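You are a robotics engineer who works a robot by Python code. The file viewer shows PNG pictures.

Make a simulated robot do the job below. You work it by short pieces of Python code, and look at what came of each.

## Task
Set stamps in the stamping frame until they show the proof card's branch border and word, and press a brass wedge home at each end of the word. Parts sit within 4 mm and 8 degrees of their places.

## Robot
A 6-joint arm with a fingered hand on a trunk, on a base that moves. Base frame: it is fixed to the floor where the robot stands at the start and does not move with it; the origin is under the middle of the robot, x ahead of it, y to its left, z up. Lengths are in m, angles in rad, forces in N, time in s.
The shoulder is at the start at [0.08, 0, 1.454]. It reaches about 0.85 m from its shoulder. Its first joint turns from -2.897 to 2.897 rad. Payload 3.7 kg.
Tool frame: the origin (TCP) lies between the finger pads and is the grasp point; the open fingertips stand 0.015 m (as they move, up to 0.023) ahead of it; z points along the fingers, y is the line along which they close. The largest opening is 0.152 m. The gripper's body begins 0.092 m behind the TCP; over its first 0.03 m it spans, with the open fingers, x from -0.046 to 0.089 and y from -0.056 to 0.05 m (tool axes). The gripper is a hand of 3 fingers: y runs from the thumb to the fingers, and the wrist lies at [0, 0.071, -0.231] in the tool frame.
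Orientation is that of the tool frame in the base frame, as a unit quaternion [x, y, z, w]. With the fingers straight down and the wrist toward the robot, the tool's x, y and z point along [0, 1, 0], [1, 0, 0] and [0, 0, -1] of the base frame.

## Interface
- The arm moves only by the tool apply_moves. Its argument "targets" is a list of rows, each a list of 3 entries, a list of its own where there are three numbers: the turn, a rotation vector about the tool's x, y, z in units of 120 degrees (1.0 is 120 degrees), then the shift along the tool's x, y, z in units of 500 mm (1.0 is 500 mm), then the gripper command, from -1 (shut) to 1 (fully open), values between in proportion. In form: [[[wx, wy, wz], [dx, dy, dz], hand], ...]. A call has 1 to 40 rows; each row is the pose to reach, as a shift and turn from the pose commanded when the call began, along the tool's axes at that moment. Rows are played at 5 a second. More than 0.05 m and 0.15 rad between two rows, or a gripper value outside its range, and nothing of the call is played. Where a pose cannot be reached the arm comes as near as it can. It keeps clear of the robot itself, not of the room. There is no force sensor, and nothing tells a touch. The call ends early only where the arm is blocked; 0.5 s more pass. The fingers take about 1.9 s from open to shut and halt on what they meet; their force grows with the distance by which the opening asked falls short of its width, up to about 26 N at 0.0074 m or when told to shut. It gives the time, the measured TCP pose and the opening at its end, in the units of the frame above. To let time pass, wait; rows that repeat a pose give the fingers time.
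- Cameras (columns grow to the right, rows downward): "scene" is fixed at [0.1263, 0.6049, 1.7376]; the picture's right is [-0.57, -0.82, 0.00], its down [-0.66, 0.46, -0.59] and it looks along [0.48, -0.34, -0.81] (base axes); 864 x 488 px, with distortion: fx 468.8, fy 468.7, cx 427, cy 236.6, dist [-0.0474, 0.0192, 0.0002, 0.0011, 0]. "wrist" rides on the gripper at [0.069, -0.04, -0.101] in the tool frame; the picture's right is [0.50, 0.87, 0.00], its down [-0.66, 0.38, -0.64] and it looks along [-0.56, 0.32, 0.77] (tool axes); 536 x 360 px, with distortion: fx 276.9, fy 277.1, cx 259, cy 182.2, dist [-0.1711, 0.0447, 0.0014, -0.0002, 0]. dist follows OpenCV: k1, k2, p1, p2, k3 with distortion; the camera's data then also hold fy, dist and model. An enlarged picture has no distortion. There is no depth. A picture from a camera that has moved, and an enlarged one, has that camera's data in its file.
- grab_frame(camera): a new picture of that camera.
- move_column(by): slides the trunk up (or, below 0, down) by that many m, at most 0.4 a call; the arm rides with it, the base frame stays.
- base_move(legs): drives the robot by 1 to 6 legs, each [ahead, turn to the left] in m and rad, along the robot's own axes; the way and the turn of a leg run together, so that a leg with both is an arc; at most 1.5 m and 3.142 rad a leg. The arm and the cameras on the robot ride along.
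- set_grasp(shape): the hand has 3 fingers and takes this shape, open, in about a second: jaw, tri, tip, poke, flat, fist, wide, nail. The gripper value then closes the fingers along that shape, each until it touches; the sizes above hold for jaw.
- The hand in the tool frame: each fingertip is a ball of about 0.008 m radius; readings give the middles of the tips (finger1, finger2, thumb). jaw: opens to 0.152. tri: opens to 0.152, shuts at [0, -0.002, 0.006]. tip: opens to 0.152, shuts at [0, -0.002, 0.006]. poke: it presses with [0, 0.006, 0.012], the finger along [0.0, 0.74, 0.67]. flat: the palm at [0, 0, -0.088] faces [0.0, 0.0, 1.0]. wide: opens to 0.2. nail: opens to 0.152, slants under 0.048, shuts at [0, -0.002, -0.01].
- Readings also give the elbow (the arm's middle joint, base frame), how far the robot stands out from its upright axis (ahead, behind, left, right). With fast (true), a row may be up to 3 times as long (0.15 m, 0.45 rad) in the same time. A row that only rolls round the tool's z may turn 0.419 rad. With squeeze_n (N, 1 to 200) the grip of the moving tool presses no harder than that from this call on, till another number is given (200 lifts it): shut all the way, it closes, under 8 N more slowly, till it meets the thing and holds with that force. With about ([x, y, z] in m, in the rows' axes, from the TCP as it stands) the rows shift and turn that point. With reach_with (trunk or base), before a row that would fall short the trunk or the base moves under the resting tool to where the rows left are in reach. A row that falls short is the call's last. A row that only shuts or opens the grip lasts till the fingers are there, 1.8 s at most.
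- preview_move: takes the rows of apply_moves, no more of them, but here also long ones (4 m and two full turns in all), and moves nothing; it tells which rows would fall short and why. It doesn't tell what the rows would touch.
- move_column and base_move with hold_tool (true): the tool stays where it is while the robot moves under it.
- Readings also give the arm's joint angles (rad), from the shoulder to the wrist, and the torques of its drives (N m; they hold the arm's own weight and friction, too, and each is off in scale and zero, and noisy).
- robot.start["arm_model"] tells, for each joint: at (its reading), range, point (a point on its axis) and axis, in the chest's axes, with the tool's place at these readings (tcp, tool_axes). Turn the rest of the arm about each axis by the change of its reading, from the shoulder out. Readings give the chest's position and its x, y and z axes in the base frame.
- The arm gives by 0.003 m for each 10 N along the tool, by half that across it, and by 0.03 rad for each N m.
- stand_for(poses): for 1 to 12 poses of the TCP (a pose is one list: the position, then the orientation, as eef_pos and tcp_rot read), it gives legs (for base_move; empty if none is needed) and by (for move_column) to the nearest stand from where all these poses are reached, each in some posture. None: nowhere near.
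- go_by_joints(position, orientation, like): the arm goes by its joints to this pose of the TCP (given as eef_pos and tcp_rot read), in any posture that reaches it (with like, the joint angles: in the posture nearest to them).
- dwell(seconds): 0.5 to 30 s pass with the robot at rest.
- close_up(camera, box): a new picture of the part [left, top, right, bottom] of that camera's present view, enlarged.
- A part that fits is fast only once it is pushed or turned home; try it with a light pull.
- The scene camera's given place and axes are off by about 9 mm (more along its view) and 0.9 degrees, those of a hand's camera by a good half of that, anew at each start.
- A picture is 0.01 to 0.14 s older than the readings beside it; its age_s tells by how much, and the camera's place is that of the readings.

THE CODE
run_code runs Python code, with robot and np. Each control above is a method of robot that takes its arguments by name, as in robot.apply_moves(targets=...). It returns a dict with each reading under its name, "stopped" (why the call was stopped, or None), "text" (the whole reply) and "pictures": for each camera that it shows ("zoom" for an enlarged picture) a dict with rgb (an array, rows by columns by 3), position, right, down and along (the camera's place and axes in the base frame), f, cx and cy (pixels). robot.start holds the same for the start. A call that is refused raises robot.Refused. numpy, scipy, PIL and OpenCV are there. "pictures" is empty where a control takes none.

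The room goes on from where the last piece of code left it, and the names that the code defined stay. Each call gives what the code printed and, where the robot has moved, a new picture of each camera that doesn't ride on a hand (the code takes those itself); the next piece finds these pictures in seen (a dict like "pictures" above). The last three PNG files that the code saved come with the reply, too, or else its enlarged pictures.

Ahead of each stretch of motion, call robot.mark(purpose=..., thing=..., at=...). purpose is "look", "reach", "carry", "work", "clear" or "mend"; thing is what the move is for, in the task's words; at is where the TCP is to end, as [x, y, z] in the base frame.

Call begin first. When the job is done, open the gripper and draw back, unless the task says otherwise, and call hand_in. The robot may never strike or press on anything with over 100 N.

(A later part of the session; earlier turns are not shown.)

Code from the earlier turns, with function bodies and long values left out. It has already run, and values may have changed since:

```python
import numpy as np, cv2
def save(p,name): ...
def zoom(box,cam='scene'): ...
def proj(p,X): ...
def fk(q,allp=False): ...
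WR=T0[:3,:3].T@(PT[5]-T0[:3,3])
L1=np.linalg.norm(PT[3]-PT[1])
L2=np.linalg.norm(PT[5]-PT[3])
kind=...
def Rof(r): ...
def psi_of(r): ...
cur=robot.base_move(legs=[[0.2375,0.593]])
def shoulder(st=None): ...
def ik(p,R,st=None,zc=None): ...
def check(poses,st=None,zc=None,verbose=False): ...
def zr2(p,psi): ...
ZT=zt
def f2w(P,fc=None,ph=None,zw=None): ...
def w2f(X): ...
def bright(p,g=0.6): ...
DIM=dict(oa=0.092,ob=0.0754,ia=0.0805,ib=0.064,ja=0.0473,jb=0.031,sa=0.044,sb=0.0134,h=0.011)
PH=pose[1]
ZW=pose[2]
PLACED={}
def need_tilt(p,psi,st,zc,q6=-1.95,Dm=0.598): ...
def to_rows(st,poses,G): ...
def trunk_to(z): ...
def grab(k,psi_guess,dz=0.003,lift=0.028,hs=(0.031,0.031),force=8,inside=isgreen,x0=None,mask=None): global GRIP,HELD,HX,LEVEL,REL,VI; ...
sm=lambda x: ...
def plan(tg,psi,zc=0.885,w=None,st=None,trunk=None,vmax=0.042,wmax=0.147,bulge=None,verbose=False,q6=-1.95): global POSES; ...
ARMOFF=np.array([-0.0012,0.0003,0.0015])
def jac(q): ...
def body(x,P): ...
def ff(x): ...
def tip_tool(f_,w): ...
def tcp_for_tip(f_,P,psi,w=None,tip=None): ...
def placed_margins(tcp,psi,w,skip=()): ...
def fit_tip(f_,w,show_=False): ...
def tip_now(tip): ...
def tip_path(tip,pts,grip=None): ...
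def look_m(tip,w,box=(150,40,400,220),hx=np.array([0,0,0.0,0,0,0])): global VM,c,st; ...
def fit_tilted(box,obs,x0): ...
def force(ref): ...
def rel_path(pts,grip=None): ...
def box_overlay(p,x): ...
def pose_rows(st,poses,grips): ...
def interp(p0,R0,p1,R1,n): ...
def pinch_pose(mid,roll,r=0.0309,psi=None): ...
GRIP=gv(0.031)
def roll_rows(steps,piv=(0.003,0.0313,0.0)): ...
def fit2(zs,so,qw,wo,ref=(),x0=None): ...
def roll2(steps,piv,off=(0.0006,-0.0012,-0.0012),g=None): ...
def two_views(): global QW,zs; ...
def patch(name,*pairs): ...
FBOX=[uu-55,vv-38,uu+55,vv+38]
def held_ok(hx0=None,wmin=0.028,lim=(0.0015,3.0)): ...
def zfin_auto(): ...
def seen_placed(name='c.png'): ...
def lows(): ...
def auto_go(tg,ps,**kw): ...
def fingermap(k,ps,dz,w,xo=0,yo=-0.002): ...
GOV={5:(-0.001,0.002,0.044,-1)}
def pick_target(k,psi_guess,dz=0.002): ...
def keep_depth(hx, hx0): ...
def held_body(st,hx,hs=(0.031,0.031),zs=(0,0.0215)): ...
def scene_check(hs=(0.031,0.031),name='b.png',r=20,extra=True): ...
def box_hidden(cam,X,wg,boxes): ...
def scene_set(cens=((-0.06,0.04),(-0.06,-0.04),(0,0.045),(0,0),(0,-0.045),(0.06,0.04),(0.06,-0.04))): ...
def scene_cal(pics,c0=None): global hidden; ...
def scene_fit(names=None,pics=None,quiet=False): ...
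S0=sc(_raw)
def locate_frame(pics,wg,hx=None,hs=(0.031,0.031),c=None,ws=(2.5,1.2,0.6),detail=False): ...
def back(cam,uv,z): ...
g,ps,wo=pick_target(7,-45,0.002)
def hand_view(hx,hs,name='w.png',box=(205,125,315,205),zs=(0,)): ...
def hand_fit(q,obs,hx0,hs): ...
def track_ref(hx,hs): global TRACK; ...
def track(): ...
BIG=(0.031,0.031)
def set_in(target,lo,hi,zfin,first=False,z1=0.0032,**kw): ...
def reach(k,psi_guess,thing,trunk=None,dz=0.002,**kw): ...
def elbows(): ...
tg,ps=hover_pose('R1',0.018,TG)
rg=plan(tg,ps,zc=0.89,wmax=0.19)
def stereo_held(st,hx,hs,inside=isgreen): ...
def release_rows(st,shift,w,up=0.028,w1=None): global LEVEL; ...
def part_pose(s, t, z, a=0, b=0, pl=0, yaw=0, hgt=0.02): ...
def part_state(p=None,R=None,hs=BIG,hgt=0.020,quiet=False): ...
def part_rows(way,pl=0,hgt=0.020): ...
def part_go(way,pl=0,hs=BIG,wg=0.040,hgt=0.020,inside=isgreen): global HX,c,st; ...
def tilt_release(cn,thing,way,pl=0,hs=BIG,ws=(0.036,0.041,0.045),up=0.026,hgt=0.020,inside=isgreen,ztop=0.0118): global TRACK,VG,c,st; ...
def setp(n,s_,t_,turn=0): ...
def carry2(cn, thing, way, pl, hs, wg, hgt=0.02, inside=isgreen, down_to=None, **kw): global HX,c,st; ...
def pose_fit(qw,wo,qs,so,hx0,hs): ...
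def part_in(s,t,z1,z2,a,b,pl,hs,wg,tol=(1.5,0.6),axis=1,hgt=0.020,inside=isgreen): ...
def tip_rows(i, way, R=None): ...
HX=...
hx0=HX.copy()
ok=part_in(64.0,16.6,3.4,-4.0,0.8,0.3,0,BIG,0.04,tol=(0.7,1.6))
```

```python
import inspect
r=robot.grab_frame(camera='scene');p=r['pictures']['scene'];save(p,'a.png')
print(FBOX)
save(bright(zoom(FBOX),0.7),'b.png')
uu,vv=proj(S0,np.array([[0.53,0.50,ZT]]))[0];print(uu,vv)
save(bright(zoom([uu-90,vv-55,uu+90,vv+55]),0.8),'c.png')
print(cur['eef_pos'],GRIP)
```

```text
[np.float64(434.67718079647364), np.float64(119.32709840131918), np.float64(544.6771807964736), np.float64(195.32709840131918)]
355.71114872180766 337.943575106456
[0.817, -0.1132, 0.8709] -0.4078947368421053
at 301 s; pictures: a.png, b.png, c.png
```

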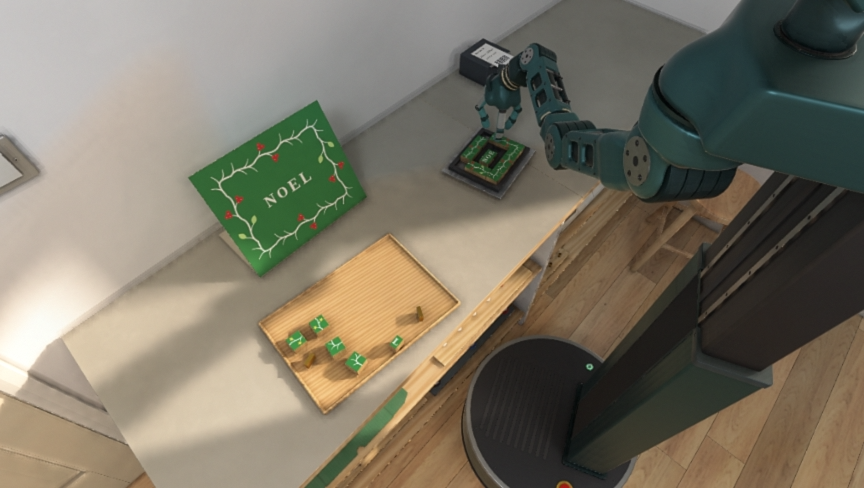

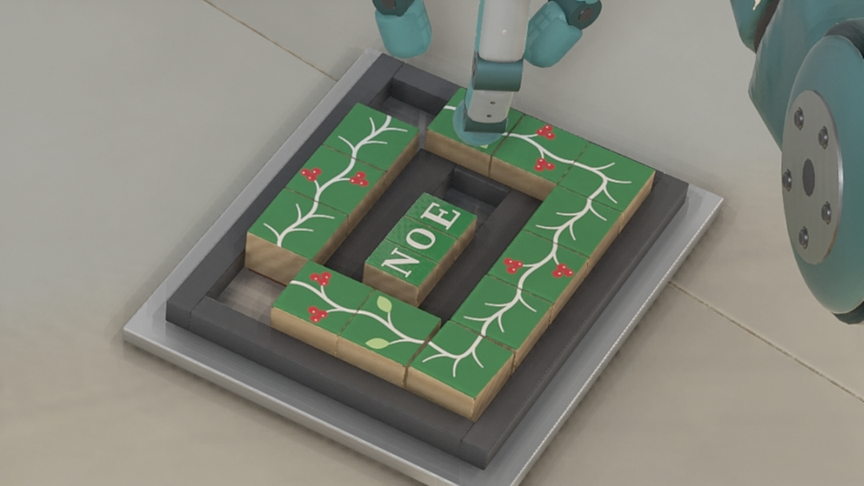

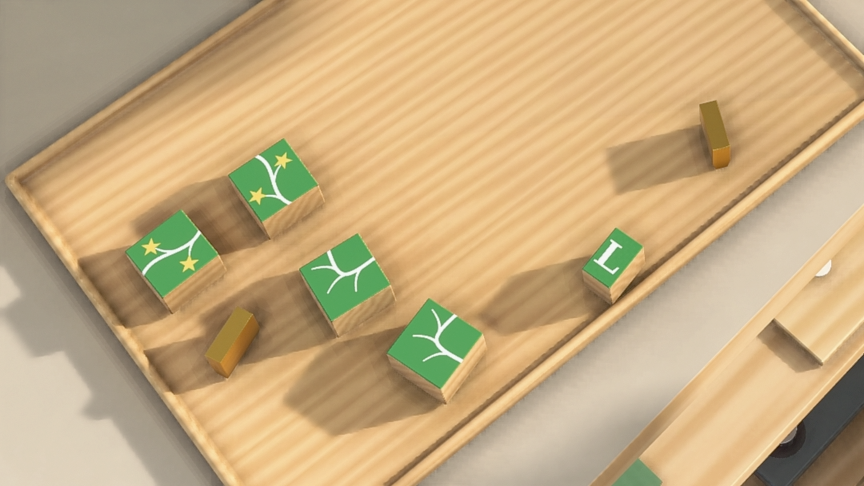

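```python
save(zoom([185,95,375,280]),'a.png')
r=scene_fit();print(r)
print(kind)
import dis
print(pick_target(18,111.6,0.003))
help(fingermap)
```

```text
55,  54,  52]],

       ...,

       [[163, 154, 135],
        [162, 153, 134],
        [163, 154, 135],
        ...,
        [163, 154, 137],
        [163, 153, 136],
        [164, 154, 137]],

       [[164, 155, 136],
        [163, 155, 135],
        [162, 153, 133],
        ...,
        [164, 155, 138],
        [163, 154, 137],
        [164, 154, 137]],

       [[165, 156, 137],
        [165, 155, 136],
        [162, 153, 133],
        ...,
        [164, 155, 138],
        [162, 153, 136],
        [163, 154, 137]]], shape=(486, 864, 3), dtype=uint8)}, {'position': array([0.1263, 0.6049, 1.7376]), 'right': array([-0.5743, -0.8187,  0.    ]), 'down': array([-0.6621,  0.4645, -0.5881]), 'along': array([ 0.4815, -0.3377, -0.8088]), 'f': 6985.2, 'cx': -293.9, 'cy': 1545.5, 'age_s': 0.087, 'rgb': array([[[138, 138, 129],
        [139, 139, 130],
        [139, 138, 130],
        ...,
        [113, 112, 103],
        [113, 112, 103],
        [112, 111, 103]],

       [[138, 138, 129],
        [139, 139, 130],
        [138, 138, 130],
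        ...,
        [114, 112, 104],
        [112, 110, 102],
        [113, 111, 102]],

       [[139, 138, 129],
        [138, 138, 129],
        [139, 139, 131],
        ...,
        [113, 110, 102],
        [112, 110, 101],
        [113, 110, 102]],

       ...,

       [[150, 149, 149],
        [149, 148, 148],
        [150, 149, 149],
        ...,
        [ 47, 101,  54],
        [ 48, 103,  55],
        [ 47, 102,  54]],

       [[150, 149, 149],
        [150, 149, 149],
        [151, 151, 151],
        ...,
        [ 47, 101,  54],
        [ 47, 103,  55],
        [ 48, 103,  54]],

       [[150, 149, 148],
        [150, 150, 149],
        [149, 149, 149],
        ...,
        [ 47, 101,  54],
        [ 46, 101,  53],
        [ 47, 101,  54]]], shape=(486, 864, 3), dtype=uint8)}, {'position': array([0.1263, 0.6049, 1.7376]), 'right': array([-0.5743, -0.8187,  0.    ]), 'down': array([-0.6621,  0.4645, -0.5881]), 'along': array([ 0.4815, -0.3377, -0.8088]), 'f': 6985.2, 'cx': -510.8, 'cy': 1450.1, 'age_s': 0.087, 'rgb': array([[[157, 156, 147],
        [158, 157, 148],
        [160, 159, 150],
        ...,
        [152, 153, 145],
        [151, 152, 144],
        [152, 152, 145]],

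       [[157, 156, 148],
        [157, 156, 147],
        [159, 158, 150],
        ...,
        [154, 154, 146],
        [153, 153, 145],
        [152, 151, 144]],

       [[159, 158, 152],
        [159, 158, 150],
        [160, 159, 150],
        ...,
        [153, 153, 145],
        [151, 151, 144],
        [152, 151, 144]],

       ...,

       [[ 66,  65,  63],
        [ 66,  65,  63],
        [ 67,  66,  65],
        ...,
        [152, 152, 149],
        [152, 152, 150],
        [153, 152, 150]],

       [[ 67,  64,  64],
        [ 66,  64,  63],
        [ 66,  64,  64],
        ...,
        [153, 153, 151],
        [154, 153, 151],
        [155, 153, 152]],

       [[ 67,  65,  66],
        [ 66,  63,  63],
        [ 67,  64,  64],
        ...,
        [152, 152, 150],
        [154, 153, 152],
        [154, 153, 152]]], shape=(486, 864, 3), dtype=uint8)}, {'position': array([0.1263, 0.6049, 1.7376]), 'right': array([-0.5743, -0.8187,  0.    ]), 'down': array([-0.6621,  0.4645, -0.5881]), 'along': array([ 0.4815, -0.3377, -0.8088]), 'f': 6985.2, 'cx': -731.6, 'cy': 1350.3, 'age_s': 0.087, 'rgb': array([[[210, 209, 206],
        [213, 211, 208],
        [219, 218, 215],
        ...,
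        [151, 146, 136],
        [152, 147, 137],
        [151, 147, 136]],

       [[216, 214, 211],
        [216, 216, 212],
        [210, 213, 206],
        ...,
        [151, 146, 136],
        [151, 147, 137],
        [151, 147, 137]],

       [[224, 225, 220],
        [213, 218, 210],
        [196, 207, 194],
        ...,
        [151, 147, 136],
        [153, 148, 137],
        [154, 149, 139]],

       ...,

       [[ 62,  59,  56],
        [ 62,  59,  56],
        [ 60,  57,  53],
        ...,
        [161, 153, 136],
        [163, 154, 136],
        [162, 153, 135]],

       [[ 63,  59,  56],
        [ 62,  60,  56],
        [ 61,  59,  55],
        ...,
        [163, 154, 137],
        [161, 152, 135],
        [162, 153, 136]],

       [[ 63,  59,  56],
        [ 62,  60,  56],
        [ 62,  60,  56],
        ...,
        [160, 151, 134],
        [161, 152, 135],
        [162, 152, 135]]], shape=(486, 864, 3), dtype=uint8)}, {'position': array([0.1263, 0.6049, 1.7376]), 'right': array([-0.5743, -0.8187,  0.    ]), 'down': array([-0.6621,  0.4645, -0.5881]), 'along': array([ 0.4815, -0.3377, -0.8088]), 'f': 6985.2, 'cx': -476.9, 'cy': 1726.0, 'age_s': 0.087, 'rgb': array([[[133, 131, 122],
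        [131, 130, 121],
        [133, 132, 122],
        ...,
        [132, 129, 120],
        [133, 130, 120],
        [133, 130, 120]],

       [[131, 130, 121],
        [132, 131, 122],
        [131, 131, 121],
        ...,
        [132, 129, 119],
        [132, 130, 119],
        [133, 130, 120]],

       [[132, 131, 122],
        [132, 131, 122],
        [133, 132, 122],
        ...,
        [131, 129, 118],
        [131, 129, 118],
        [132, 130, 120]],

       ...,

       [[128, 128, 128],
        [125, 125, 125],
        [119, 120, 120],
        ...,
        [ 49,  99,  53],
        [ 59, 106,  62],
        [ 66, 110,  67]],

       [[127, 127, 128],
        [124, 124, 124],
        [117, 118, 118],
        ...,
        [ 48, 103,  55],
        [ 51, 105,  57],
        [ 52, 105,  56]],

       [[126, 128, 127],
        [123, 124, 124],
        [117, 117, 117],
        ...,
        [ 47, 104,  55],
        [ 48, 105,  55],
        [ 48, 106,  55]]], shape=(486, 864, 3), dtype=uint8)}, {'position': array([0.1263, 0.6049, 1.7376]), 'right': array([-0.5743, -0.8187,  0.    ]), 'down': array([-0.6621,  0.4645, -0.5881]), 'along': array([ 0.4815, -0.3377, -0.8088]), 'f': 6985.2, 'cx': -859.0, 'cy': 1558.9, 'age_s': 0.087, 'rgb': array([[[ 31,  33,  35],
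        [ 31,  33,  35],
        [ 31,  32,  34],
        ...,
        [ 54,  72,  70],
        [ 53,  71,  69],
        [ 53,  70,  68]],

       [[ 32,  33,  34],
        [ 31,  33,  33],
        [ 30,  32,  33],
        ...,
        [ 55,  73,  70],
        [ 53,  72,  69],
        [ 53,  72,  68]],

       [[ 32,  33,  33],
        [ 31,  32,  33],
        [ 32,  33,  34],
        ...,
        [ 54,  73,  70],
        [ 52,  72,  68],
        [ 54,  73,  69]],

       ...,

       [[ 93,  75,  53],
        [ 93,  75,  53],
        [ 92,  74,  51],
        ...,
        [141, 134, 116],
        [141, 133, 116],
        [142, 135, 118]],

       [[ 94,  75,  53],
        [ 95,  76,  54],
        [ 95,  76,  54],
        ...,
        [141, 134, 116],
        [141, 133, 116],
        [141, 134, 117]],

       [[ 93,  74,  52],
        [ 94,  74,  52],
        [ 95,  75,  53],
        ...,
        [140, 132, 115],
        [141, 133, 116],
        [141, 133, 116]]], shape=(486, 864, 3), dtype=uint8)}]
{0: ('berry', np.float64(157.21863675525393)), 1: ('leaf', np.float64(127.11191501979724)), 2: ('E', np.float64(114.56839426850085)), 3: ('corner', np.float64(226.25566294626307)), 4: ('berry', np.float64(188.7414282834893)), 5: ('twig', np.float64(242.67287493119653)), 6: ('O', 198.85), 7: ('N', np.float64(-45.313701642538035)), 10: ('berry', np.float64(-70.71291210845207)), 11: ('corner', np.float64(13.998131803729992)), 12: ('berry', np.float64(-24.831944421943707)), 13: ('corner', np.float64(90.03297881306719)), 14: ('leaf', np.float64(43.48640921082289)), 15: ('twig', np.float64(12.231080559503601)), 16: ('twig', np.float64(0.682092302857319)), 17: ('twig', np.float64(10.44188179555531)), 18: ('corner', np.float64(21.650023310344757)), 19: ('L', np.float64(-71.43192770359299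))}
grasp 18 offsets [ 0.001 -0.003  0.048 -2.   ] margins {13: 0.7, 18: 0.8}
(array([0.4881, 0.5207, 0.8349]), np.float64(109.65671701059648), np.float64(0.048))
Help on function fingermap:

fingermap(k, ps, dz, w, xo=0, yo=-0.002)
at 301 s; pictures: a.png
```

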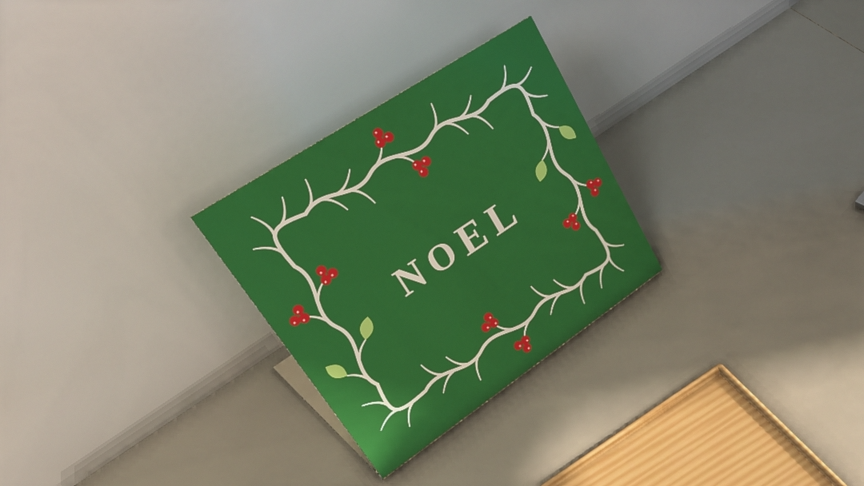

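```python
_r=scene_fit(pics=r);
for n,o in PLACED.items():
    print(n,np.round(w2f(np.array([o['x'],o['y'],o['z']]))*1e3,1),round((o['ang']-PH+45)%90-45,1))
print(GOV.get(18), DIM)
```

```text
T1 [-33.03  48.01] turn 0.5 [51  0 42 39] 
B1 [-31.33 -48.03] turn -0.1 [ 0 38  6 56] (kept old)
B2 not seen
L1 [-63.78 -13.88] turn 0.4 [ 4 58 44 41] 
T2 not seen
T3 [30.41 47.89] turn 0.4 [31 30 49  0] 
L2 [-64.07  17.79] turn 0.7 [49 62  1 39] 
B3 not seen
N [-29.12   0.16] turn -0.6 [58  0 84 75] 
BR [ 64.35 -48.58] turn 0.1 [21 26  1  3] 
R1 [ 63.96 -17.12] turn 0.4 [ 2 28  0 52] (kept old)
BL [-63.32 -46.84] turn -2.6 [43 14 22 27] 
O not seen
E [ 4.74 -0.16] turn -0.8 [81 60  0 84] 
R2 [63.73 15.  ] turn 0.3 [38 11  3 46] 
T1 [-33.   48.   11.8] 0.5
B1 [-30.6 -47.7  11.8] 0.0
B2 [  0.6 -47.7  11.8] 0.0
L1 [-63.8 -13.9  11.8] 0.4
T2 [-1.2 47.9 11.8] 0.0
T3 [30.4 47.9 11.8] 0.4
L2 [-64.1  17.8  11.8] 0.7
B3 [ 31.8 -47.9  11.8] 0.0
N [-29.1   0.2  11.8] -0.6
BR [ 64.3 -48.6  11.8] 0.1
R1 [ 64.3 -15.9  11.8] 0.3
BL [-63.3 -46.8  11.8] -2.6
O [-12.2   0.   11.8] -0.8
E [ 4.7 -0.2 11.8] -0.8
R2 [63.7 15.  11.8] 0.3
None {'oa': np.float64(0.0919153515047416), 'ob': np.float64(0.0753514067505596), 'ia': np.float64(0.08022687598335879), 'ib': np.float64(0.06415681008658883), 'ja': np.float64(0.04764346160637516), 'jb': np.float64(0.031445652612212216), 'sa': np.float64(0.04397589208081976), 'sb': np.float64(0.01349864322708737), 'h': np.float64(0.011460173392421575)}
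at 301 s; pictures: none, as the robot has not moved
```

```python
MOVING=set()
print(fingermap(18,109.66,0.003,0.048,0.001,-0.003))
for zc in [1.314,1.28,1.25,1.22]:
    out=[]
    for (a,b,z) in [(0,0,30),(0,0,5),(0,-9,6),(0,-9,0)]:
        p,R=part_pose(63,47.8,z,a,b,pl=0)
        out.append(np.round(p,3))
        try: out.append(round(float(np.degrees(need_tilt(p,21.6,cur,zc))),1))
        except Exception as e: out.append(str(e))
    print(zc,out)
print(zr2(f2w(np.array([0.064,0.048,0.015])),21.6), zr2(np.array([0.488,0.52,0.835]),109.7))
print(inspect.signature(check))
print(cur['joint_pos'] if 'joint_pos' in cur else cur.keys())
```

```text
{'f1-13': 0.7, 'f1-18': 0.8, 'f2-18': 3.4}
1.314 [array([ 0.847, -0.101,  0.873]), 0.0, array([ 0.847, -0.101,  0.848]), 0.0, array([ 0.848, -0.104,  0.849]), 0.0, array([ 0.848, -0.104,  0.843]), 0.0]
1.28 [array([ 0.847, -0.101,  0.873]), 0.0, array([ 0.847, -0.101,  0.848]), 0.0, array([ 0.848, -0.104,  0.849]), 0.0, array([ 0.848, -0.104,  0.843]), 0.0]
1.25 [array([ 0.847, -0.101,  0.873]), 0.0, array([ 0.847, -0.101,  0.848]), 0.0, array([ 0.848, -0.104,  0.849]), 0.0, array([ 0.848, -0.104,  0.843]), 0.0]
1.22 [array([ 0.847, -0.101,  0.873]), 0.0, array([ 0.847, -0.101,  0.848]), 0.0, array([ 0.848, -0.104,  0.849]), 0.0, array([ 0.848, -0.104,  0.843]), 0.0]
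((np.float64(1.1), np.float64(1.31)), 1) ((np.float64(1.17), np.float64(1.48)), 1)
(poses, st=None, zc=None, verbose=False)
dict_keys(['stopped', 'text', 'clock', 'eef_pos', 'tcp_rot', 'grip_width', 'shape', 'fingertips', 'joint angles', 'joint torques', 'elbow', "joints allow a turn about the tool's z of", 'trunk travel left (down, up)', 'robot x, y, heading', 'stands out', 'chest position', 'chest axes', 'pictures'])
at 301 s; pictures: none, as the robot has not moved
```

```python
poses=[part_pose(64.5,48.5,z,a,b,pl=0) for (a,b,z) in [(0,0,36),(0,0,20),(0,0,5),(0,-9,6),(0,-9,0),(0,-9,10),(0,0,36)]]
rows=pose_rows(cur,poses,[GRIP]*len(poses))
pv=robot.preview_move(targets=rows);print(pv['text'])
print(cur['chest position'],cur['joint angles'])
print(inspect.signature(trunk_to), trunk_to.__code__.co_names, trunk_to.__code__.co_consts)
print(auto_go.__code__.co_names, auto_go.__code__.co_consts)
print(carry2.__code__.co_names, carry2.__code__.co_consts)
```

```text
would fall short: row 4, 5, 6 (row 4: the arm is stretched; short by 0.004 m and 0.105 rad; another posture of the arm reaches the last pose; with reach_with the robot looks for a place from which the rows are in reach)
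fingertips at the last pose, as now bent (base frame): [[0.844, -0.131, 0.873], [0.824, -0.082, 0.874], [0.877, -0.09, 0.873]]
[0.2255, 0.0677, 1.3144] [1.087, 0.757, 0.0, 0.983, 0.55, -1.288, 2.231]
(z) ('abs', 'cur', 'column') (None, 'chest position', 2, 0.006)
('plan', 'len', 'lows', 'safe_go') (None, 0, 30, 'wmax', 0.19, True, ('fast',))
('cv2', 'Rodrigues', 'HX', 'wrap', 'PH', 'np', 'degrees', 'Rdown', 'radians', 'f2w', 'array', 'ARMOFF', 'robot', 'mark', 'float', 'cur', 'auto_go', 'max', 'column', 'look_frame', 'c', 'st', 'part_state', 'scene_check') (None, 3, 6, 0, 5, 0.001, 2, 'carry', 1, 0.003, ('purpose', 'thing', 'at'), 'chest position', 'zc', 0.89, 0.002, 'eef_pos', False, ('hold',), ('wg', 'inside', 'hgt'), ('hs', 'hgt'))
at 301 s; pictures: scene
```

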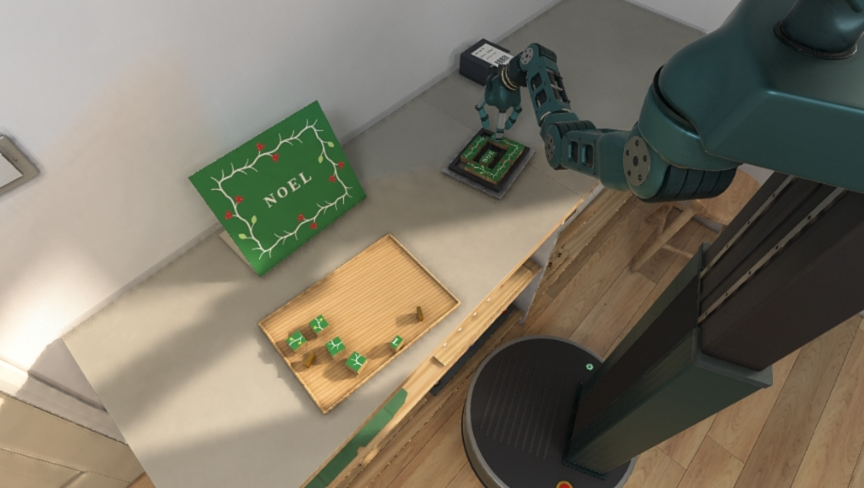

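```python
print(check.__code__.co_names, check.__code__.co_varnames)
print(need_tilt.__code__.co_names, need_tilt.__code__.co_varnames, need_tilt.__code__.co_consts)
print(WR,shoulder(cur))
for zc in [1.314,1.28,1.25,1.22,1.19,1.16]:
    sh=shoulder(cur).copy();sh[2]+=zc-cur['chest position'][2]
    print(zc,[round(float(np.linalg.norm(p+R@WR-sh)),4) for p,R in poses])
    try: check([(p,21.6,R) for p,R in poses],cur,zc,False)
    except Exception as e: print(e)
print(zr2(np.array([0.488,0.52,0.857]),109.7), zr2(np.array([0.5396,0.542,0.835]),90))
```

```text
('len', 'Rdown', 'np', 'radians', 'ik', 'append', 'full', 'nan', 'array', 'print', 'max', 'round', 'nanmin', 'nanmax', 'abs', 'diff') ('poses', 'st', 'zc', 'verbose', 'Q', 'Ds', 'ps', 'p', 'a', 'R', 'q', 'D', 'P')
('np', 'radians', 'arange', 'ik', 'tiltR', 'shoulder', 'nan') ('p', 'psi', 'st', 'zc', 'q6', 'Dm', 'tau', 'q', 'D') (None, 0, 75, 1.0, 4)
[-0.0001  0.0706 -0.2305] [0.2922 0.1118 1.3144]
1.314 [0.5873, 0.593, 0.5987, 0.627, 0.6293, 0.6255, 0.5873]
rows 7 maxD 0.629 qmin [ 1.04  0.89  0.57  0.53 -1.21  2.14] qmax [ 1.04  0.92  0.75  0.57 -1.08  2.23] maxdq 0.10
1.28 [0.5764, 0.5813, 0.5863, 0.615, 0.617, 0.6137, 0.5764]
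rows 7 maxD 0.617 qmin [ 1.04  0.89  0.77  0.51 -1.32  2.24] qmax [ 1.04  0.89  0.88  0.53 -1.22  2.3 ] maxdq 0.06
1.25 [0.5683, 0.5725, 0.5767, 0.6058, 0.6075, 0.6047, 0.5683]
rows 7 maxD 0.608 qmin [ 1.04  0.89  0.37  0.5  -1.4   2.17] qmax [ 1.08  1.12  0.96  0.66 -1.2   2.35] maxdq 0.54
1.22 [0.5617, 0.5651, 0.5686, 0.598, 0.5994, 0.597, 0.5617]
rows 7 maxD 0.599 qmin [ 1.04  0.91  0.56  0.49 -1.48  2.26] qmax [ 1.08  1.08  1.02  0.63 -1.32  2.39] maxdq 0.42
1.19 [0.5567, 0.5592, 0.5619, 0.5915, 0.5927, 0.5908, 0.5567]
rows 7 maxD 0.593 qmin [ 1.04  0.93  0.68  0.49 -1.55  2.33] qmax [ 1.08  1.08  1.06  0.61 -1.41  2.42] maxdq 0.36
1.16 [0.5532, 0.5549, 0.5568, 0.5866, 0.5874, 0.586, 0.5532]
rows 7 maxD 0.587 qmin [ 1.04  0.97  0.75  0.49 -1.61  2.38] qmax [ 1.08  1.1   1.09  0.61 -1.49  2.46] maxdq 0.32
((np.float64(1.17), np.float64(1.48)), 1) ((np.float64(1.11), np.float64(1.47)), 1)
at 301 s; pictures: none, as the robot has not moved
```

```python
print(cur['elbow'],cur['stands out'],cur['trunk travel left (down, up)'], L1,L2)
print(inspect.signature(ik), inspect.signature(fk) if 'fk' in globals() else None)
for zc in [1.314,1.20]:
    for (p,R) in [poses[2],poses[4]]:
        q,D=ik(p,R,cur,zc)[:2];print(zc,np.round(q,2),round(D,3))
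g,ps,wo=pick_target(18,111.6,0.003)
rg=plan(g+[0,0,0.022],ps,zc=0.882,w=wo);print(len(rg[0]));print(lows())
```

```text
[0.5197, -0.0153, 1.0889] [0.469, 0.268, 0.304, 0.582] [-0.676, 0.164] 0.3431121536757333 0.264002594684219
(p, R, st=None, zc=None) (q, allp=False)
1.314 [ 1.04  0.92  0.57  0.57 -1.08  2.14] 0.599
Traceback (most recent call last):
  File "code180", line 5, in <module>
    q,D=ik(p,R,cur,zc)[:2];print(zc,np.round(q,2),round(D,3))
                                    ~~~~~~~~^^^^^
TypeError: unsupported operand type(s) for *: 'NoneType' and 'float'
at 301 s; pictures: none, as the robot has not moved
```

```python
for zc in [1.21,1.20]:
    for (p,R) in [poses[2],poses[4]]:
        q,D=ik(p,R,cur,zc)[:2];print(zc,np.round(q,2),round(D,3))
GOV[18]=(0.001,-0.003,0.048,-2)
g,ps,wo=pick_target(18,111.6,0.003)
rg=plan(g+[0,0,0.022],ps,zc=0.882,w=wo);print(len(rg[0]));print(lows())
pv=robot.preview_move(targets=rg[0]);print(pv['text'])
```

```text
1.21 [ 1.04  0.92  0.98  0.5  -1.43  2.36] 0.566
1.21 [ 1.08  1.07  0.6   0.62 -1.35  2.29] 0.597
1.2 [ 1.04  0.92  1.    0.5  -1.45  2.37] 0.564
1.2 [ 1.08  1.07  0.64  0.62 -1.38  2.31] 0.595
grasp 18 (0.001, -0.003, 0.048, -2) {'f1-13': 0.7, 'f1-18': 0.8, 'f2-18': 3.4}
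turn 88 bulge 0.00 max lean 0 (end need 0) step 0.044 0.095 rows 20 maxD 0.562 qmin [-0.42  0.16  1.01  0.53 -1.77  2.24] qmax [ 1.09  0.75  2.05  0.61 -1.31  2.43] maxdq 0.19
20
lowest point over tops mm [14, 21, 23, 23, 23, 23, 23, 23, 23, 23, 23, 23, 23, 23, 23, 23, 21, 10, 0, -1]
left to go mm [711, 677, 633, 589, 546, 502, 458, 414, 370, 326, 282, 238, 194, 150, 106, 62, 18, 0, 0, 0]
None
every row is in reach
fingertips at the last pose, as now bent (base frame): [[0.516, 0.514, 0.848], [0.466, 0.496, 0.848], [0.476, 0.549, 0.847]]
at 301 s; pictures: scene
```

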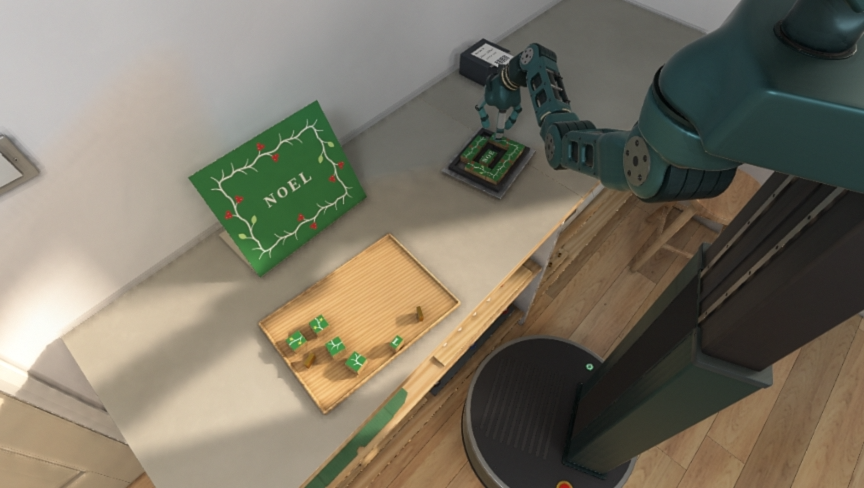

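```python
Rc=Rof(cur);print(cur['fingertips'],cur['eef_pos'],cur['grip_width'])
ft=cur['fingertips'];ft=np.array(list(ft.values()) if isinstance(ft,dict) else ft)
print(np.round(ft*1e3,1))
print(g,ps,wo,HX,ARMOFF,ZW,ZT)
print(POSES[-1][0])
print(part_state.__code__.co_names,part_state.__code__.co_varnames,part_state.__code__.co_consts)
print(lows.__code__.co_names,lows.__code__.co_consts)
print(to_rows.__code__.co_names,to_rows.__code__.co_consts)
print(np.round(np.array(rg[0][-1][1])*500,1))
```

```text
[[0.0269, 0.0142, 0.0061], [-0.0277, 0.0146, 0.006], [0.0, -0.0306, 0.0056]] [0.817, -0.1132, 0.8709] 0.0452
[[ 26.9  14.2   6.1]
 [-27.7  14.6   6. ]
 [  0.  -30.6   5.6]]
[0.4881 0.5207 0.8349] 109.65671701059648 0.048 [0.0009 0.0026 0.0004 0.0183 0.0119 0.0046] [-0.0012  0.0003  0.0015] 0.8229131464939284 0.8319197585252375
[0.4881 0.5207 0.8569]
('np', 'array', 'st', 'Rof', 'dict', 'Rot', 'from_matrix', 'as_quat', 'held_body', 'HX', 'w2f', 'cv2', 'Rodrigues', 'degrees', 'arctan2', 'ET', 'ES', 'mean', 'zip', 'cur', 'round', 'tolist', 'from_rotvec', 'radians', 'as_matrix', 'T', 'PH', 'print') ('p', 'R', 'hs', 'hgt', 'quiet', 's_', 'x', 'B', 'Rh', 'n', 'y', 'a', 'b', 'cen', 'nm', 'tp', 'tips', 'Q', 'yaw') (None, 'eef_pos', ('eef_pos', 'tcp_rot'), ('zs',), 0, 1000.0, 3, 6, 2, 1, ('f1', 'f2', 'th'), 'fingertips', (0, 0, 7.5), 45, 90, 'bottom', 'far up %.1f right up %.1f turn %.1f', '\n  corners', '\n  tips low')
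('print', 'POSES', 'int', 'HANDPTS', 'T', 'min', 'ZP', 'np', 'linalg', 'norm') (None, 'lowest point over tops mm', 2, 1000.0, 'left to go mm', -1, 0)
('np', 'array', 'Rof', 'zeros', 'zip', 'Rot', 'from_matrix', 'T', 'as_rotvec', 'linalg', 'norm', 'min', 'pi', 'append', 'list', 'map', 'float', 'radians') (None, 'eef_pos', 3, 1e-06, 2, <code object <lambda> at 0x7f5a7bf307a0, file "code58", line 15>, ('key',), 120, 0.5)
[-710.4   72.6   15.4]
at 301 s; pictures: none, as the robot has not moved
```

```python
TRACK=None
reach(18,111.6,'corner stamp for the top right',dz=0.003)
print(cur['eef_pos'],psi_of(cur),cur['grip_width'])
```

```text
grasp 18 (0.001, -0.003, 0.048, -2) {'f1-13': 0.7, 'f1-18': 0.8, 'f2-18': 3.4}
turn 88 bulge 0.00 max lean 0 (end need 0) step 0.044 0.095 rows 20 maxD 0.562 qmin [-0.42  0.16  1.01  0.53 -1.77  2.24] qmax [ 1.09  0.75  2.05  0.61 -1.31  2.43] maxdq 0.19
t 305.2 stopped None pos [0.4854, 0.5197, 0.8521] psi 109.81 w 0.0475 chest [0.2253, 0.0681, 1.3144] base [0.2234, 0.0668, 0.588]
  tips [[0.0276, 0.0155, 0.0069], [-0.0274, 0.0161, 0.0057], [-0.0003, -0.0322, 0.0062]] q [-0.421, 0.365, 0.0, 1.627, 0.529, -1.529, 2.335]
seen tool [0.4858 0.5207 0.8519] psi 109.87 z axis [ 0.0008 -0.0043 -1.    ] | minus reading [ 0.4293  1.0397 -0.1666] | stamps {13: 79, 18: 116, 19: 120} med 0.21
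fit 0.4881 0.5238 z 0.8319 ang 21.93 edges [25 24 35 32] med mm 0.040
  moved by mm 0.11 0.01 deg 0.3
[0.4854, 0.5197, 0.8521] 109.810018400662 0.0475
at 305 s; pictures: scene, w.png
```

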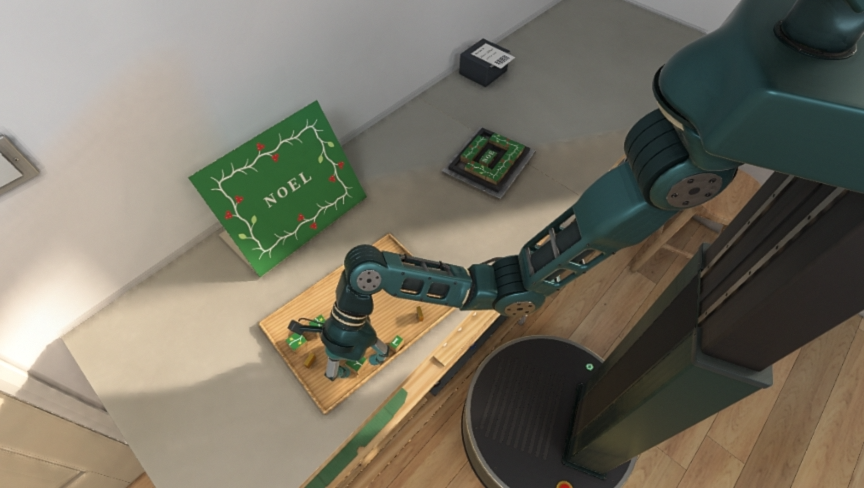

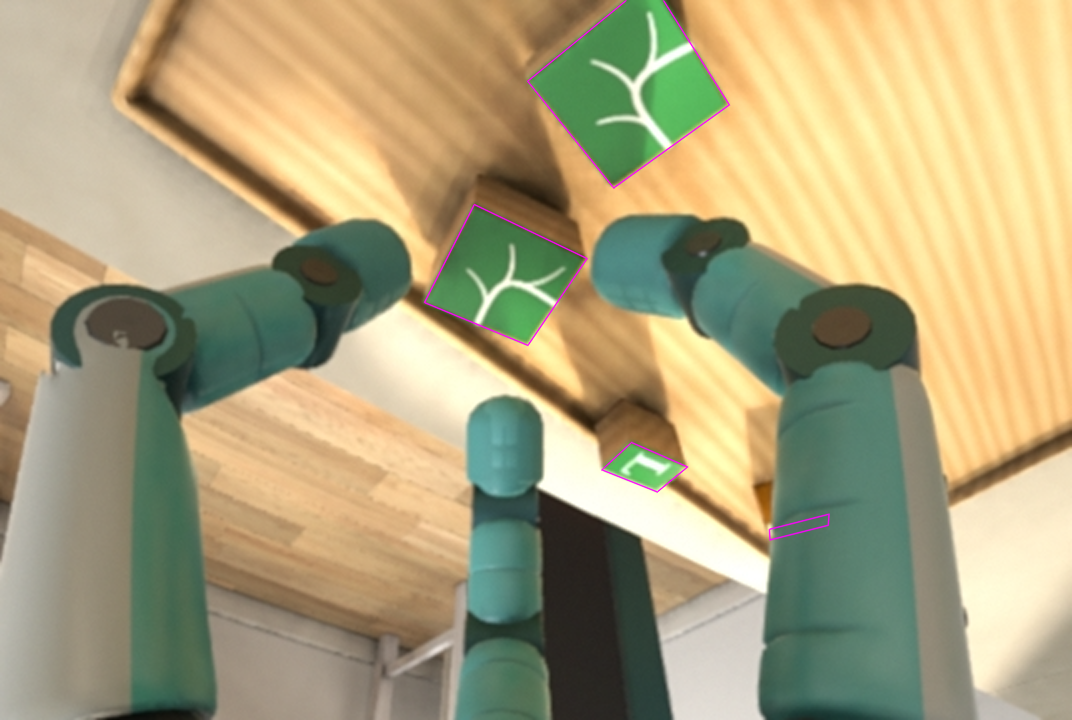

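```python
TRACK=None
grab(18,111.6,dz=0.003)
print(np.round(HX[:3]*1e3,2),np.round(np.degrees(HX[3:]),2),cur['grip_width'])
held_ok()
```

```text
grasp 18 (0.001, -0.003, 0.048, -2) {'f1-13': 0.5, 'f1-18': 0.8, 'f2-18': 3.4}
down mm [  2.35  -0.05 -17.01] deg 0.06
t 308.1 stopped None pos [0.4894, 0.5193, 0.8654] psi 109.81 w 0.0368 chest [0.2254, 0.0678, 1.3144] base [0.2234, 0.0668, 0.588]
  tips [[0.0214, 0.0125, 0.0057], [-0.023, 0.0129, 0.0062], [0.0005, -0.0255, 0.0047]] q [-0.41, 0.377, 0.0, 1.66, 0.534, -1.571, 2.349]
held mm [-0.24 -4.14  2.9 ] tilt/yaw deg [0.75 0.33 0.36] edges [36 84 53 46] med mm 0.014
design heading minus hand heading -90.4
[-0.24 -4.14  2.9 ] [0.75 0.33 0.36] 0.0368
at 308 s; pictures: scene, w.png
```

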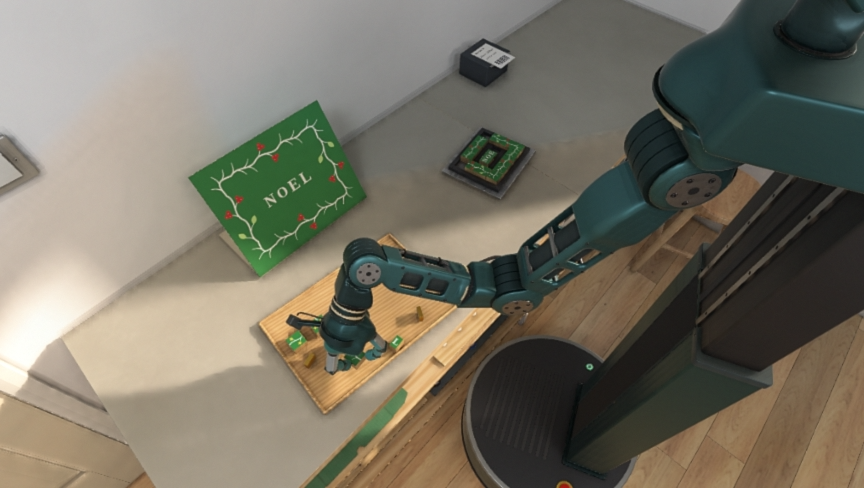

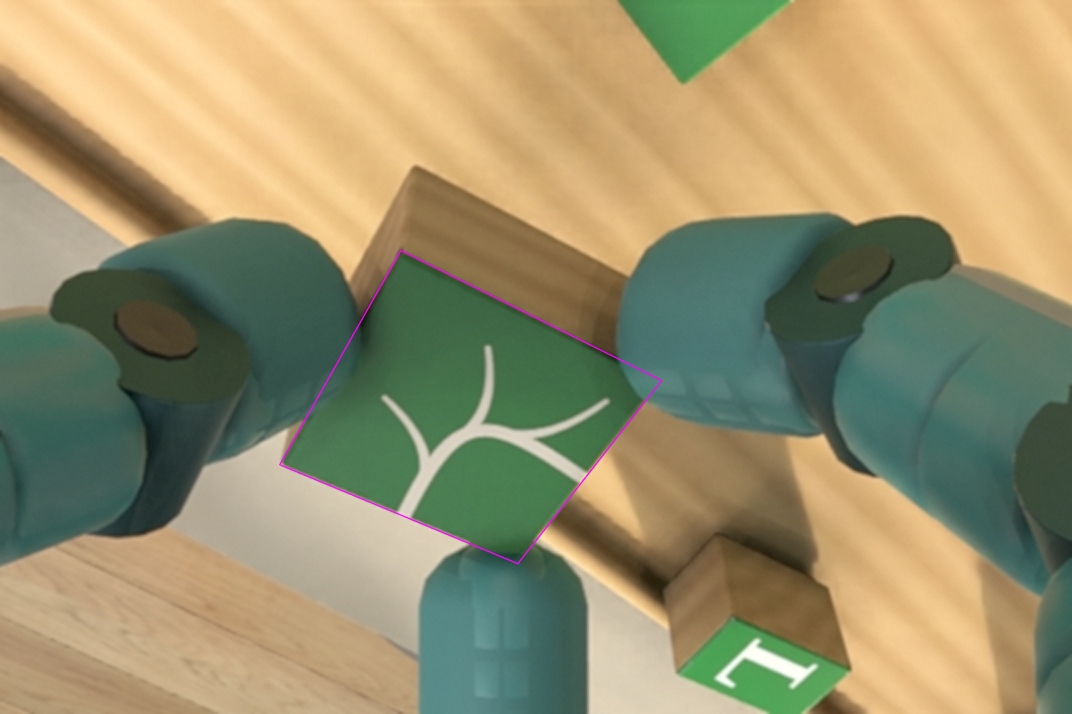

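```python
def tips_at(w):
    ws_=[0.0368,0.0452,0.0475]
    k=(w-0.0)/0.152
    return np.array([[0.007+0.0665*k*1.02,0.004+0.038*k*0.95,0.006],[-0.007-0.0665*k*1.02,0.004+0.038*k*0.95,0.006],[0,-0.008-0.076*k,0.0057]])
def boxd(X,n):
    o=PLACED[n];Xf=w2f(np.array([o['x'],o['y'],o['z']]));a=np.radians(o['ang']);d=X-np.array([o['x'],o['y'],o['z']])
    l=np.array([d[0]*np.cos(a)+d[1]*np.sin(a),-d[0]*np.sin(a)+d[1]*np.cos(a),d[2]])
    e=np.array([abs(l[0])-o['a']/2,abs(l[1])-o['b']/2,l[2]]);return np.linalg.norm(np.maximum(e,0))+min(e.max(),0)
def fclear(p,R,tips=None,r=0.0078):
    tips=np.array(cur['fingertips']) if tips is None else tips;out={}
    for nm,tp in zip(('f1','f2','th'),tips):
        e=np.r_[tp[:2]/np.linalg.norm(tp[:2])*np.sin(np.radians(35)),-np.cos(np.radians(35))]
        Xs=[p+R@(tp+e*l) for l in np.linspace(0,0.015,6)]
        ds={n:min(boxd(X,n) for X in Xs)-r for n in PLACED};n=min(ds,key=ds.get);out[nm]=(n,round(ds[n]*1e3,1))
    return out
print(tips_at(0.0452),tips_at(0.0368))
for (s_,t_,z,a,b) in [(63.2,47.6,2.5,0,0),(63.2,47.6,0,0,-6),(63.2,47.6,-0.6,0,-8),(64.3,48.4,-0.6,0,-8),(64.3,48.4,-0.6,-2,-8),(64.3,48.4,-1,-3,-7)]:
    p,R=part_pose(s_,t_,z,a,b);print((s_,t_,z,a,b),fclear(p,R),fclear(p,R,tips_at(0.042)),fclear(p,R,tips_at(0.046)));part_state(p,R)
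```

```text
[[ 0.0272  0.0147  0.006 ]
 [-0.0272  0.0147  0.006 ]
 [ 0.     -0.0306  0.0057]] [[ 0.0234  0.0127  0.006 ]
 [-0.0234  0.0127  0.006 ]
 [ 0.     -0.0264  0.0057]]
(63.2, 47.6, 2.5, 0, 0) {'f1': ('R2', np.float64(2.1)), 'f2': ('T3', np.float64(0.2)), 'th': ('T3', np.float64(12.9))} {'f1': ('R2', np.float64(4.9)), 'f2': ('T3', np.float64(0.8)), 'th': ('T3', np.float64(13.2))} {'f1': ('R2', np.float64(6.4)), 'f2': ('T3', np.float64(1.2)), 'th': ('T3', np.float64(14.1))}
bottom [63.2 47.6  2.5] far up 0.0 right up -0.0 turn 0.0 
  corners [[47.7, 63.1, 2.5], [78.7, 63.1, 2.5], [78.7, 32.1, 2.5], [47.7, 32.1, 2.5]] 
  tips low {'f1': [84.9, 31.1, 12.3], 'f2': [40.5, 30.4, 12.1], 'th': [63.8, 68.9, 12.9]}
(63.2, 47.6, 0, 0, -6) {'f1': ('R2', np.float64(0.3)), 'f2': ('T3', np.float64(0.0)), 'th': ('T3', np.float64(13.6))} {'f1': ('R2', np.float64(4.2)), 'f2': ('T3', np.float64(0.8)), 'th': ('T3', np.float64(14.0))} {'f1': ('R2', np.float64(5.9)), 'f2': ('T3', np.float64(1.4)), 'th': ('T3', np.float64(14.8))}
bottom [63.2 47.6 -0. ] far up 0.0 right up -6.0 turn 0.0 
  corners [[47.8, 63.1, 1.6], [78.6, 63.1, -1.6], [78.6, 32.1, -1.6], [47.8, 32.1, 1.6]] 
  tips low {'f1': [86.6, 31.1, 7.4], 'f2': [42.4, 30.4, 11.8], 'th': [65.7, 68.9, 10.3]}
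(63.2, 47.6, -0.6, 0, -8) {'f1': ('R2', np.float64(0.4)), 'f2': ('T3', np.float64(0.1)), 'th': ('T3', np.float64(14.0))} {'f1': ('R2', np.float64(4.5)), 'f2': ('T3', np.float64(1.0)), 'th': ('T3', np.float64(14.3))} {'f1': ('R2', np.float64(6.2)), 'f2': ('T3', np.float64(1.7)), 'th': ('T3', np.float64(15.2))}
bottom [63.2 47.6 -0.6] far up 0.0 right up -8.0 turn 0.0 
  corners [[47.9, 63.1, 1.6], [78.5, 63.1, -2.8], [78.5, 32.1, -2.8], [47.9, 32.1, 1.6]] 
  tips low {'f1': [87.1, 31.1, 6.0], 'f2': [43.1, 30.4, 11.9], 'th': [66.3, 68.9, 9.6]}
(64.3, 48.4, -0.6, 0, -8) {'f1': ('R2', np.float64(1.5)), 'f2': ('T3', np.float64(-0.0)), 'th': ('T3', np.float64(15.3))} {'f1': ('R2', np.float64(5.6)), 'f2': ('T3', np.float64(0.8)), 'th': ('T3', np.float64(15.7))} {'f1': ('R2', np.float64(7.3)), 'f2': ('T3', np.float64(1.3)), 'th': ('T3', np.float64(16.5))}
bottom [64.3 48.4 -0.6] far up 0.0 right up -8.0 turn 0.0 
  corners [[49.0, 63.9, 1.6], [79.6, 63.9, -2.8], [79.6, 32.9, -2.8], [49.0, 32.9, 1.6]] 
  tips low {'f1': [88.2, 31.9, 6.0], 'f2': [44.2, 31.2, 11.9], 'th': [67.4, 69.7, 9.6]}
(64.3, 48.4, -0.6, -2, -8) {'f1': ('R2', np.float64(1.8)), 'f2': ('T3', np.float64(0.5)), 'th': ('T3', np.float64(15.2))} {'f1': ('R2', np.float64(5.7)), 'f2': ('T3', np.float64(1.2)), 'th': ('T3', np.float64(15.7))} {'f1': ('R2', np.float64(7.4)), 'f2': ('T3', np.float64(1.8)), 'th': ('T3', np.float64(16.6))}
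bottom [64.3 48.4 -0.6] far up -2.0 right up -8.0 turn 0.0 
  corners [[48.9, 63.9, 1.0], [79.6, 63.9, -3.3], [79.7, 32.9, -2.2], [49.0, 32.9, 2.1]] 
  tips low {'f1': [88.3, 32.4, 6.6], 'f2': [44.3, 31.8, 12.5], 'th': [67.3, 70.3, 8.8]}
(64.3, 48.4, -1, -3, -7) {'f1': ('R2', np.float64(1.7)), 'f2': ('T3', np.float64(-0.0)), 'th': ('T3', np.float64(14.9))} {'f1': ('R2', np.float64(5.5)), 'f2': ('T3', np.float64(0.7)), 'th': ('T3', np.float64(15.4))} {'f1': ('R2', np.float64(7.2)), 'f2': ('T3', np.float64(1.2)), 'th': ('T3', np.float64(16.4))}
bottom [64.3 48.4 -1. ] far up -3.0 right up -7.0 turn 0.0 
  corners [[48.9, 63.9, 0.1], [79.6, 63.8, -3.7], [79.7, 32.9, -2.1], [49.0, 33.0, 1.7]] 
  tips low {'f1': [88.0, 32.7, 6.9], 'f2': [43.9, 32.2, 12.1], 'th': [67.0, 70.6, 8.1]}
at 308 s; pictures: none, as the robot has not moved
```

```python
hx0=HX.copy()
carry2('TR','corner stamp for the top right',(64.5,48.8,21),0,BIG,0.037,down_to=1.205)
print(np.round(HX[:3]*1e3,2),np.round(np.degrees(HX[3:]),2),cur['grip_width'],cur['chest position'],cur['elbow'])
```

```text
turn -88 bulge 0.05 max lean 2 (end need 0) step 0.043 0.106 rows 26 maxD 0.552 qmin [-0.41  0.38  1.1   0.5  -1.94  2.37] qmax [ 1.05  0.9   2.05  0.63 -1.51  2.57] maxdq 0.15
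t 313.7 stopped None pos [0.8389, -0.1031, 0.9764] psi 22.18 w 0.0348 chest [0.2256, 0.0674, 1.3144] base [0.2234, 0.0668, 0.588]
  tips [[0.0214, 0.0125, 0.0057], [-0.0214, 0.0125, 0.0061], [0.0007, -0.0251, 0.0053]] q [1.049, 0.895, 0.0, 1.11, 0.506, -1.508, 2.391]
t 315.5 stopped None pos [0.8406, -0.1045, 0.8713] psi 22.18 w 0.036 chest [0.2246, 0.0671, 1.209] base [0.2234, 0.0668, 0.588]
  tips [[0.0214, 0.0125, 0.0057], [-0.0214, 0.0125, 0.0061], [0.0003, -0.026, 0.0046]] q [1.049, 0.897, 0.0, 1.108, 0.506, -1.508, 2.391]
held mm [ 0.31 -4.25  2.97] tilt/yaw deg [0.51 0.69 0.79] edges [26 84 30 20] med mm 0.010
edges oRf:19(3.0) oL:5(0.0) iT:1(-1.6) iR:21(-0.7) iLf:12(-0.7) sBf:16(0.0) | T1:37(1.1) B1:13(0.3) B2:19(0.5) L1:3(1.1) T2:17(0.5) L2:20(0.9) B3:16(0.4) R1:10(0.9) BL:8(0.9) E:14(0.2) R2:6(1.3)
seen tool [ 0.841  -0.1044  0.8699] psi 22.19 z axis [ 0.0051 -0.0001 -1.    ] | minus reading [ 0.37  0.13 -1.41] sd [1.46 1.15 0.88 0.25 0.29 0.21]
scene: held part 0.52 mm farther along the ray; {0: (8, 0.04), 1: (5, 0.02), 3: (13, 0.02)}
held top in frame mm [63.13 47.12 43.4 ] bottom [63.41 47.39 23.4 ] turn -0.21
bottom [63.41 47.39 23.4 ] far up 0.8 right up 0.8 turn -0.2 
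  corners [[48.0, 63.0, 23.4], [79.0, 62.8, 23.8], [78.9, 31.8, 23.4], [47.9, 32.0, 23.0]] 
  tips low {'f1': [84.8, 30.8, 33.8], 'f2': [42.0, 30.4, 33.3], 'th': [63.3, 69.1, 35.0]}
[-0.11 -4.03  3.6 ] [0.51 0.69 0.79] 0.036 [0.2246, 0.0671, 1.209] [0.5467, -0.0175, 1.0226]
at 316 s; pictures: scene, w.png, b.png
```

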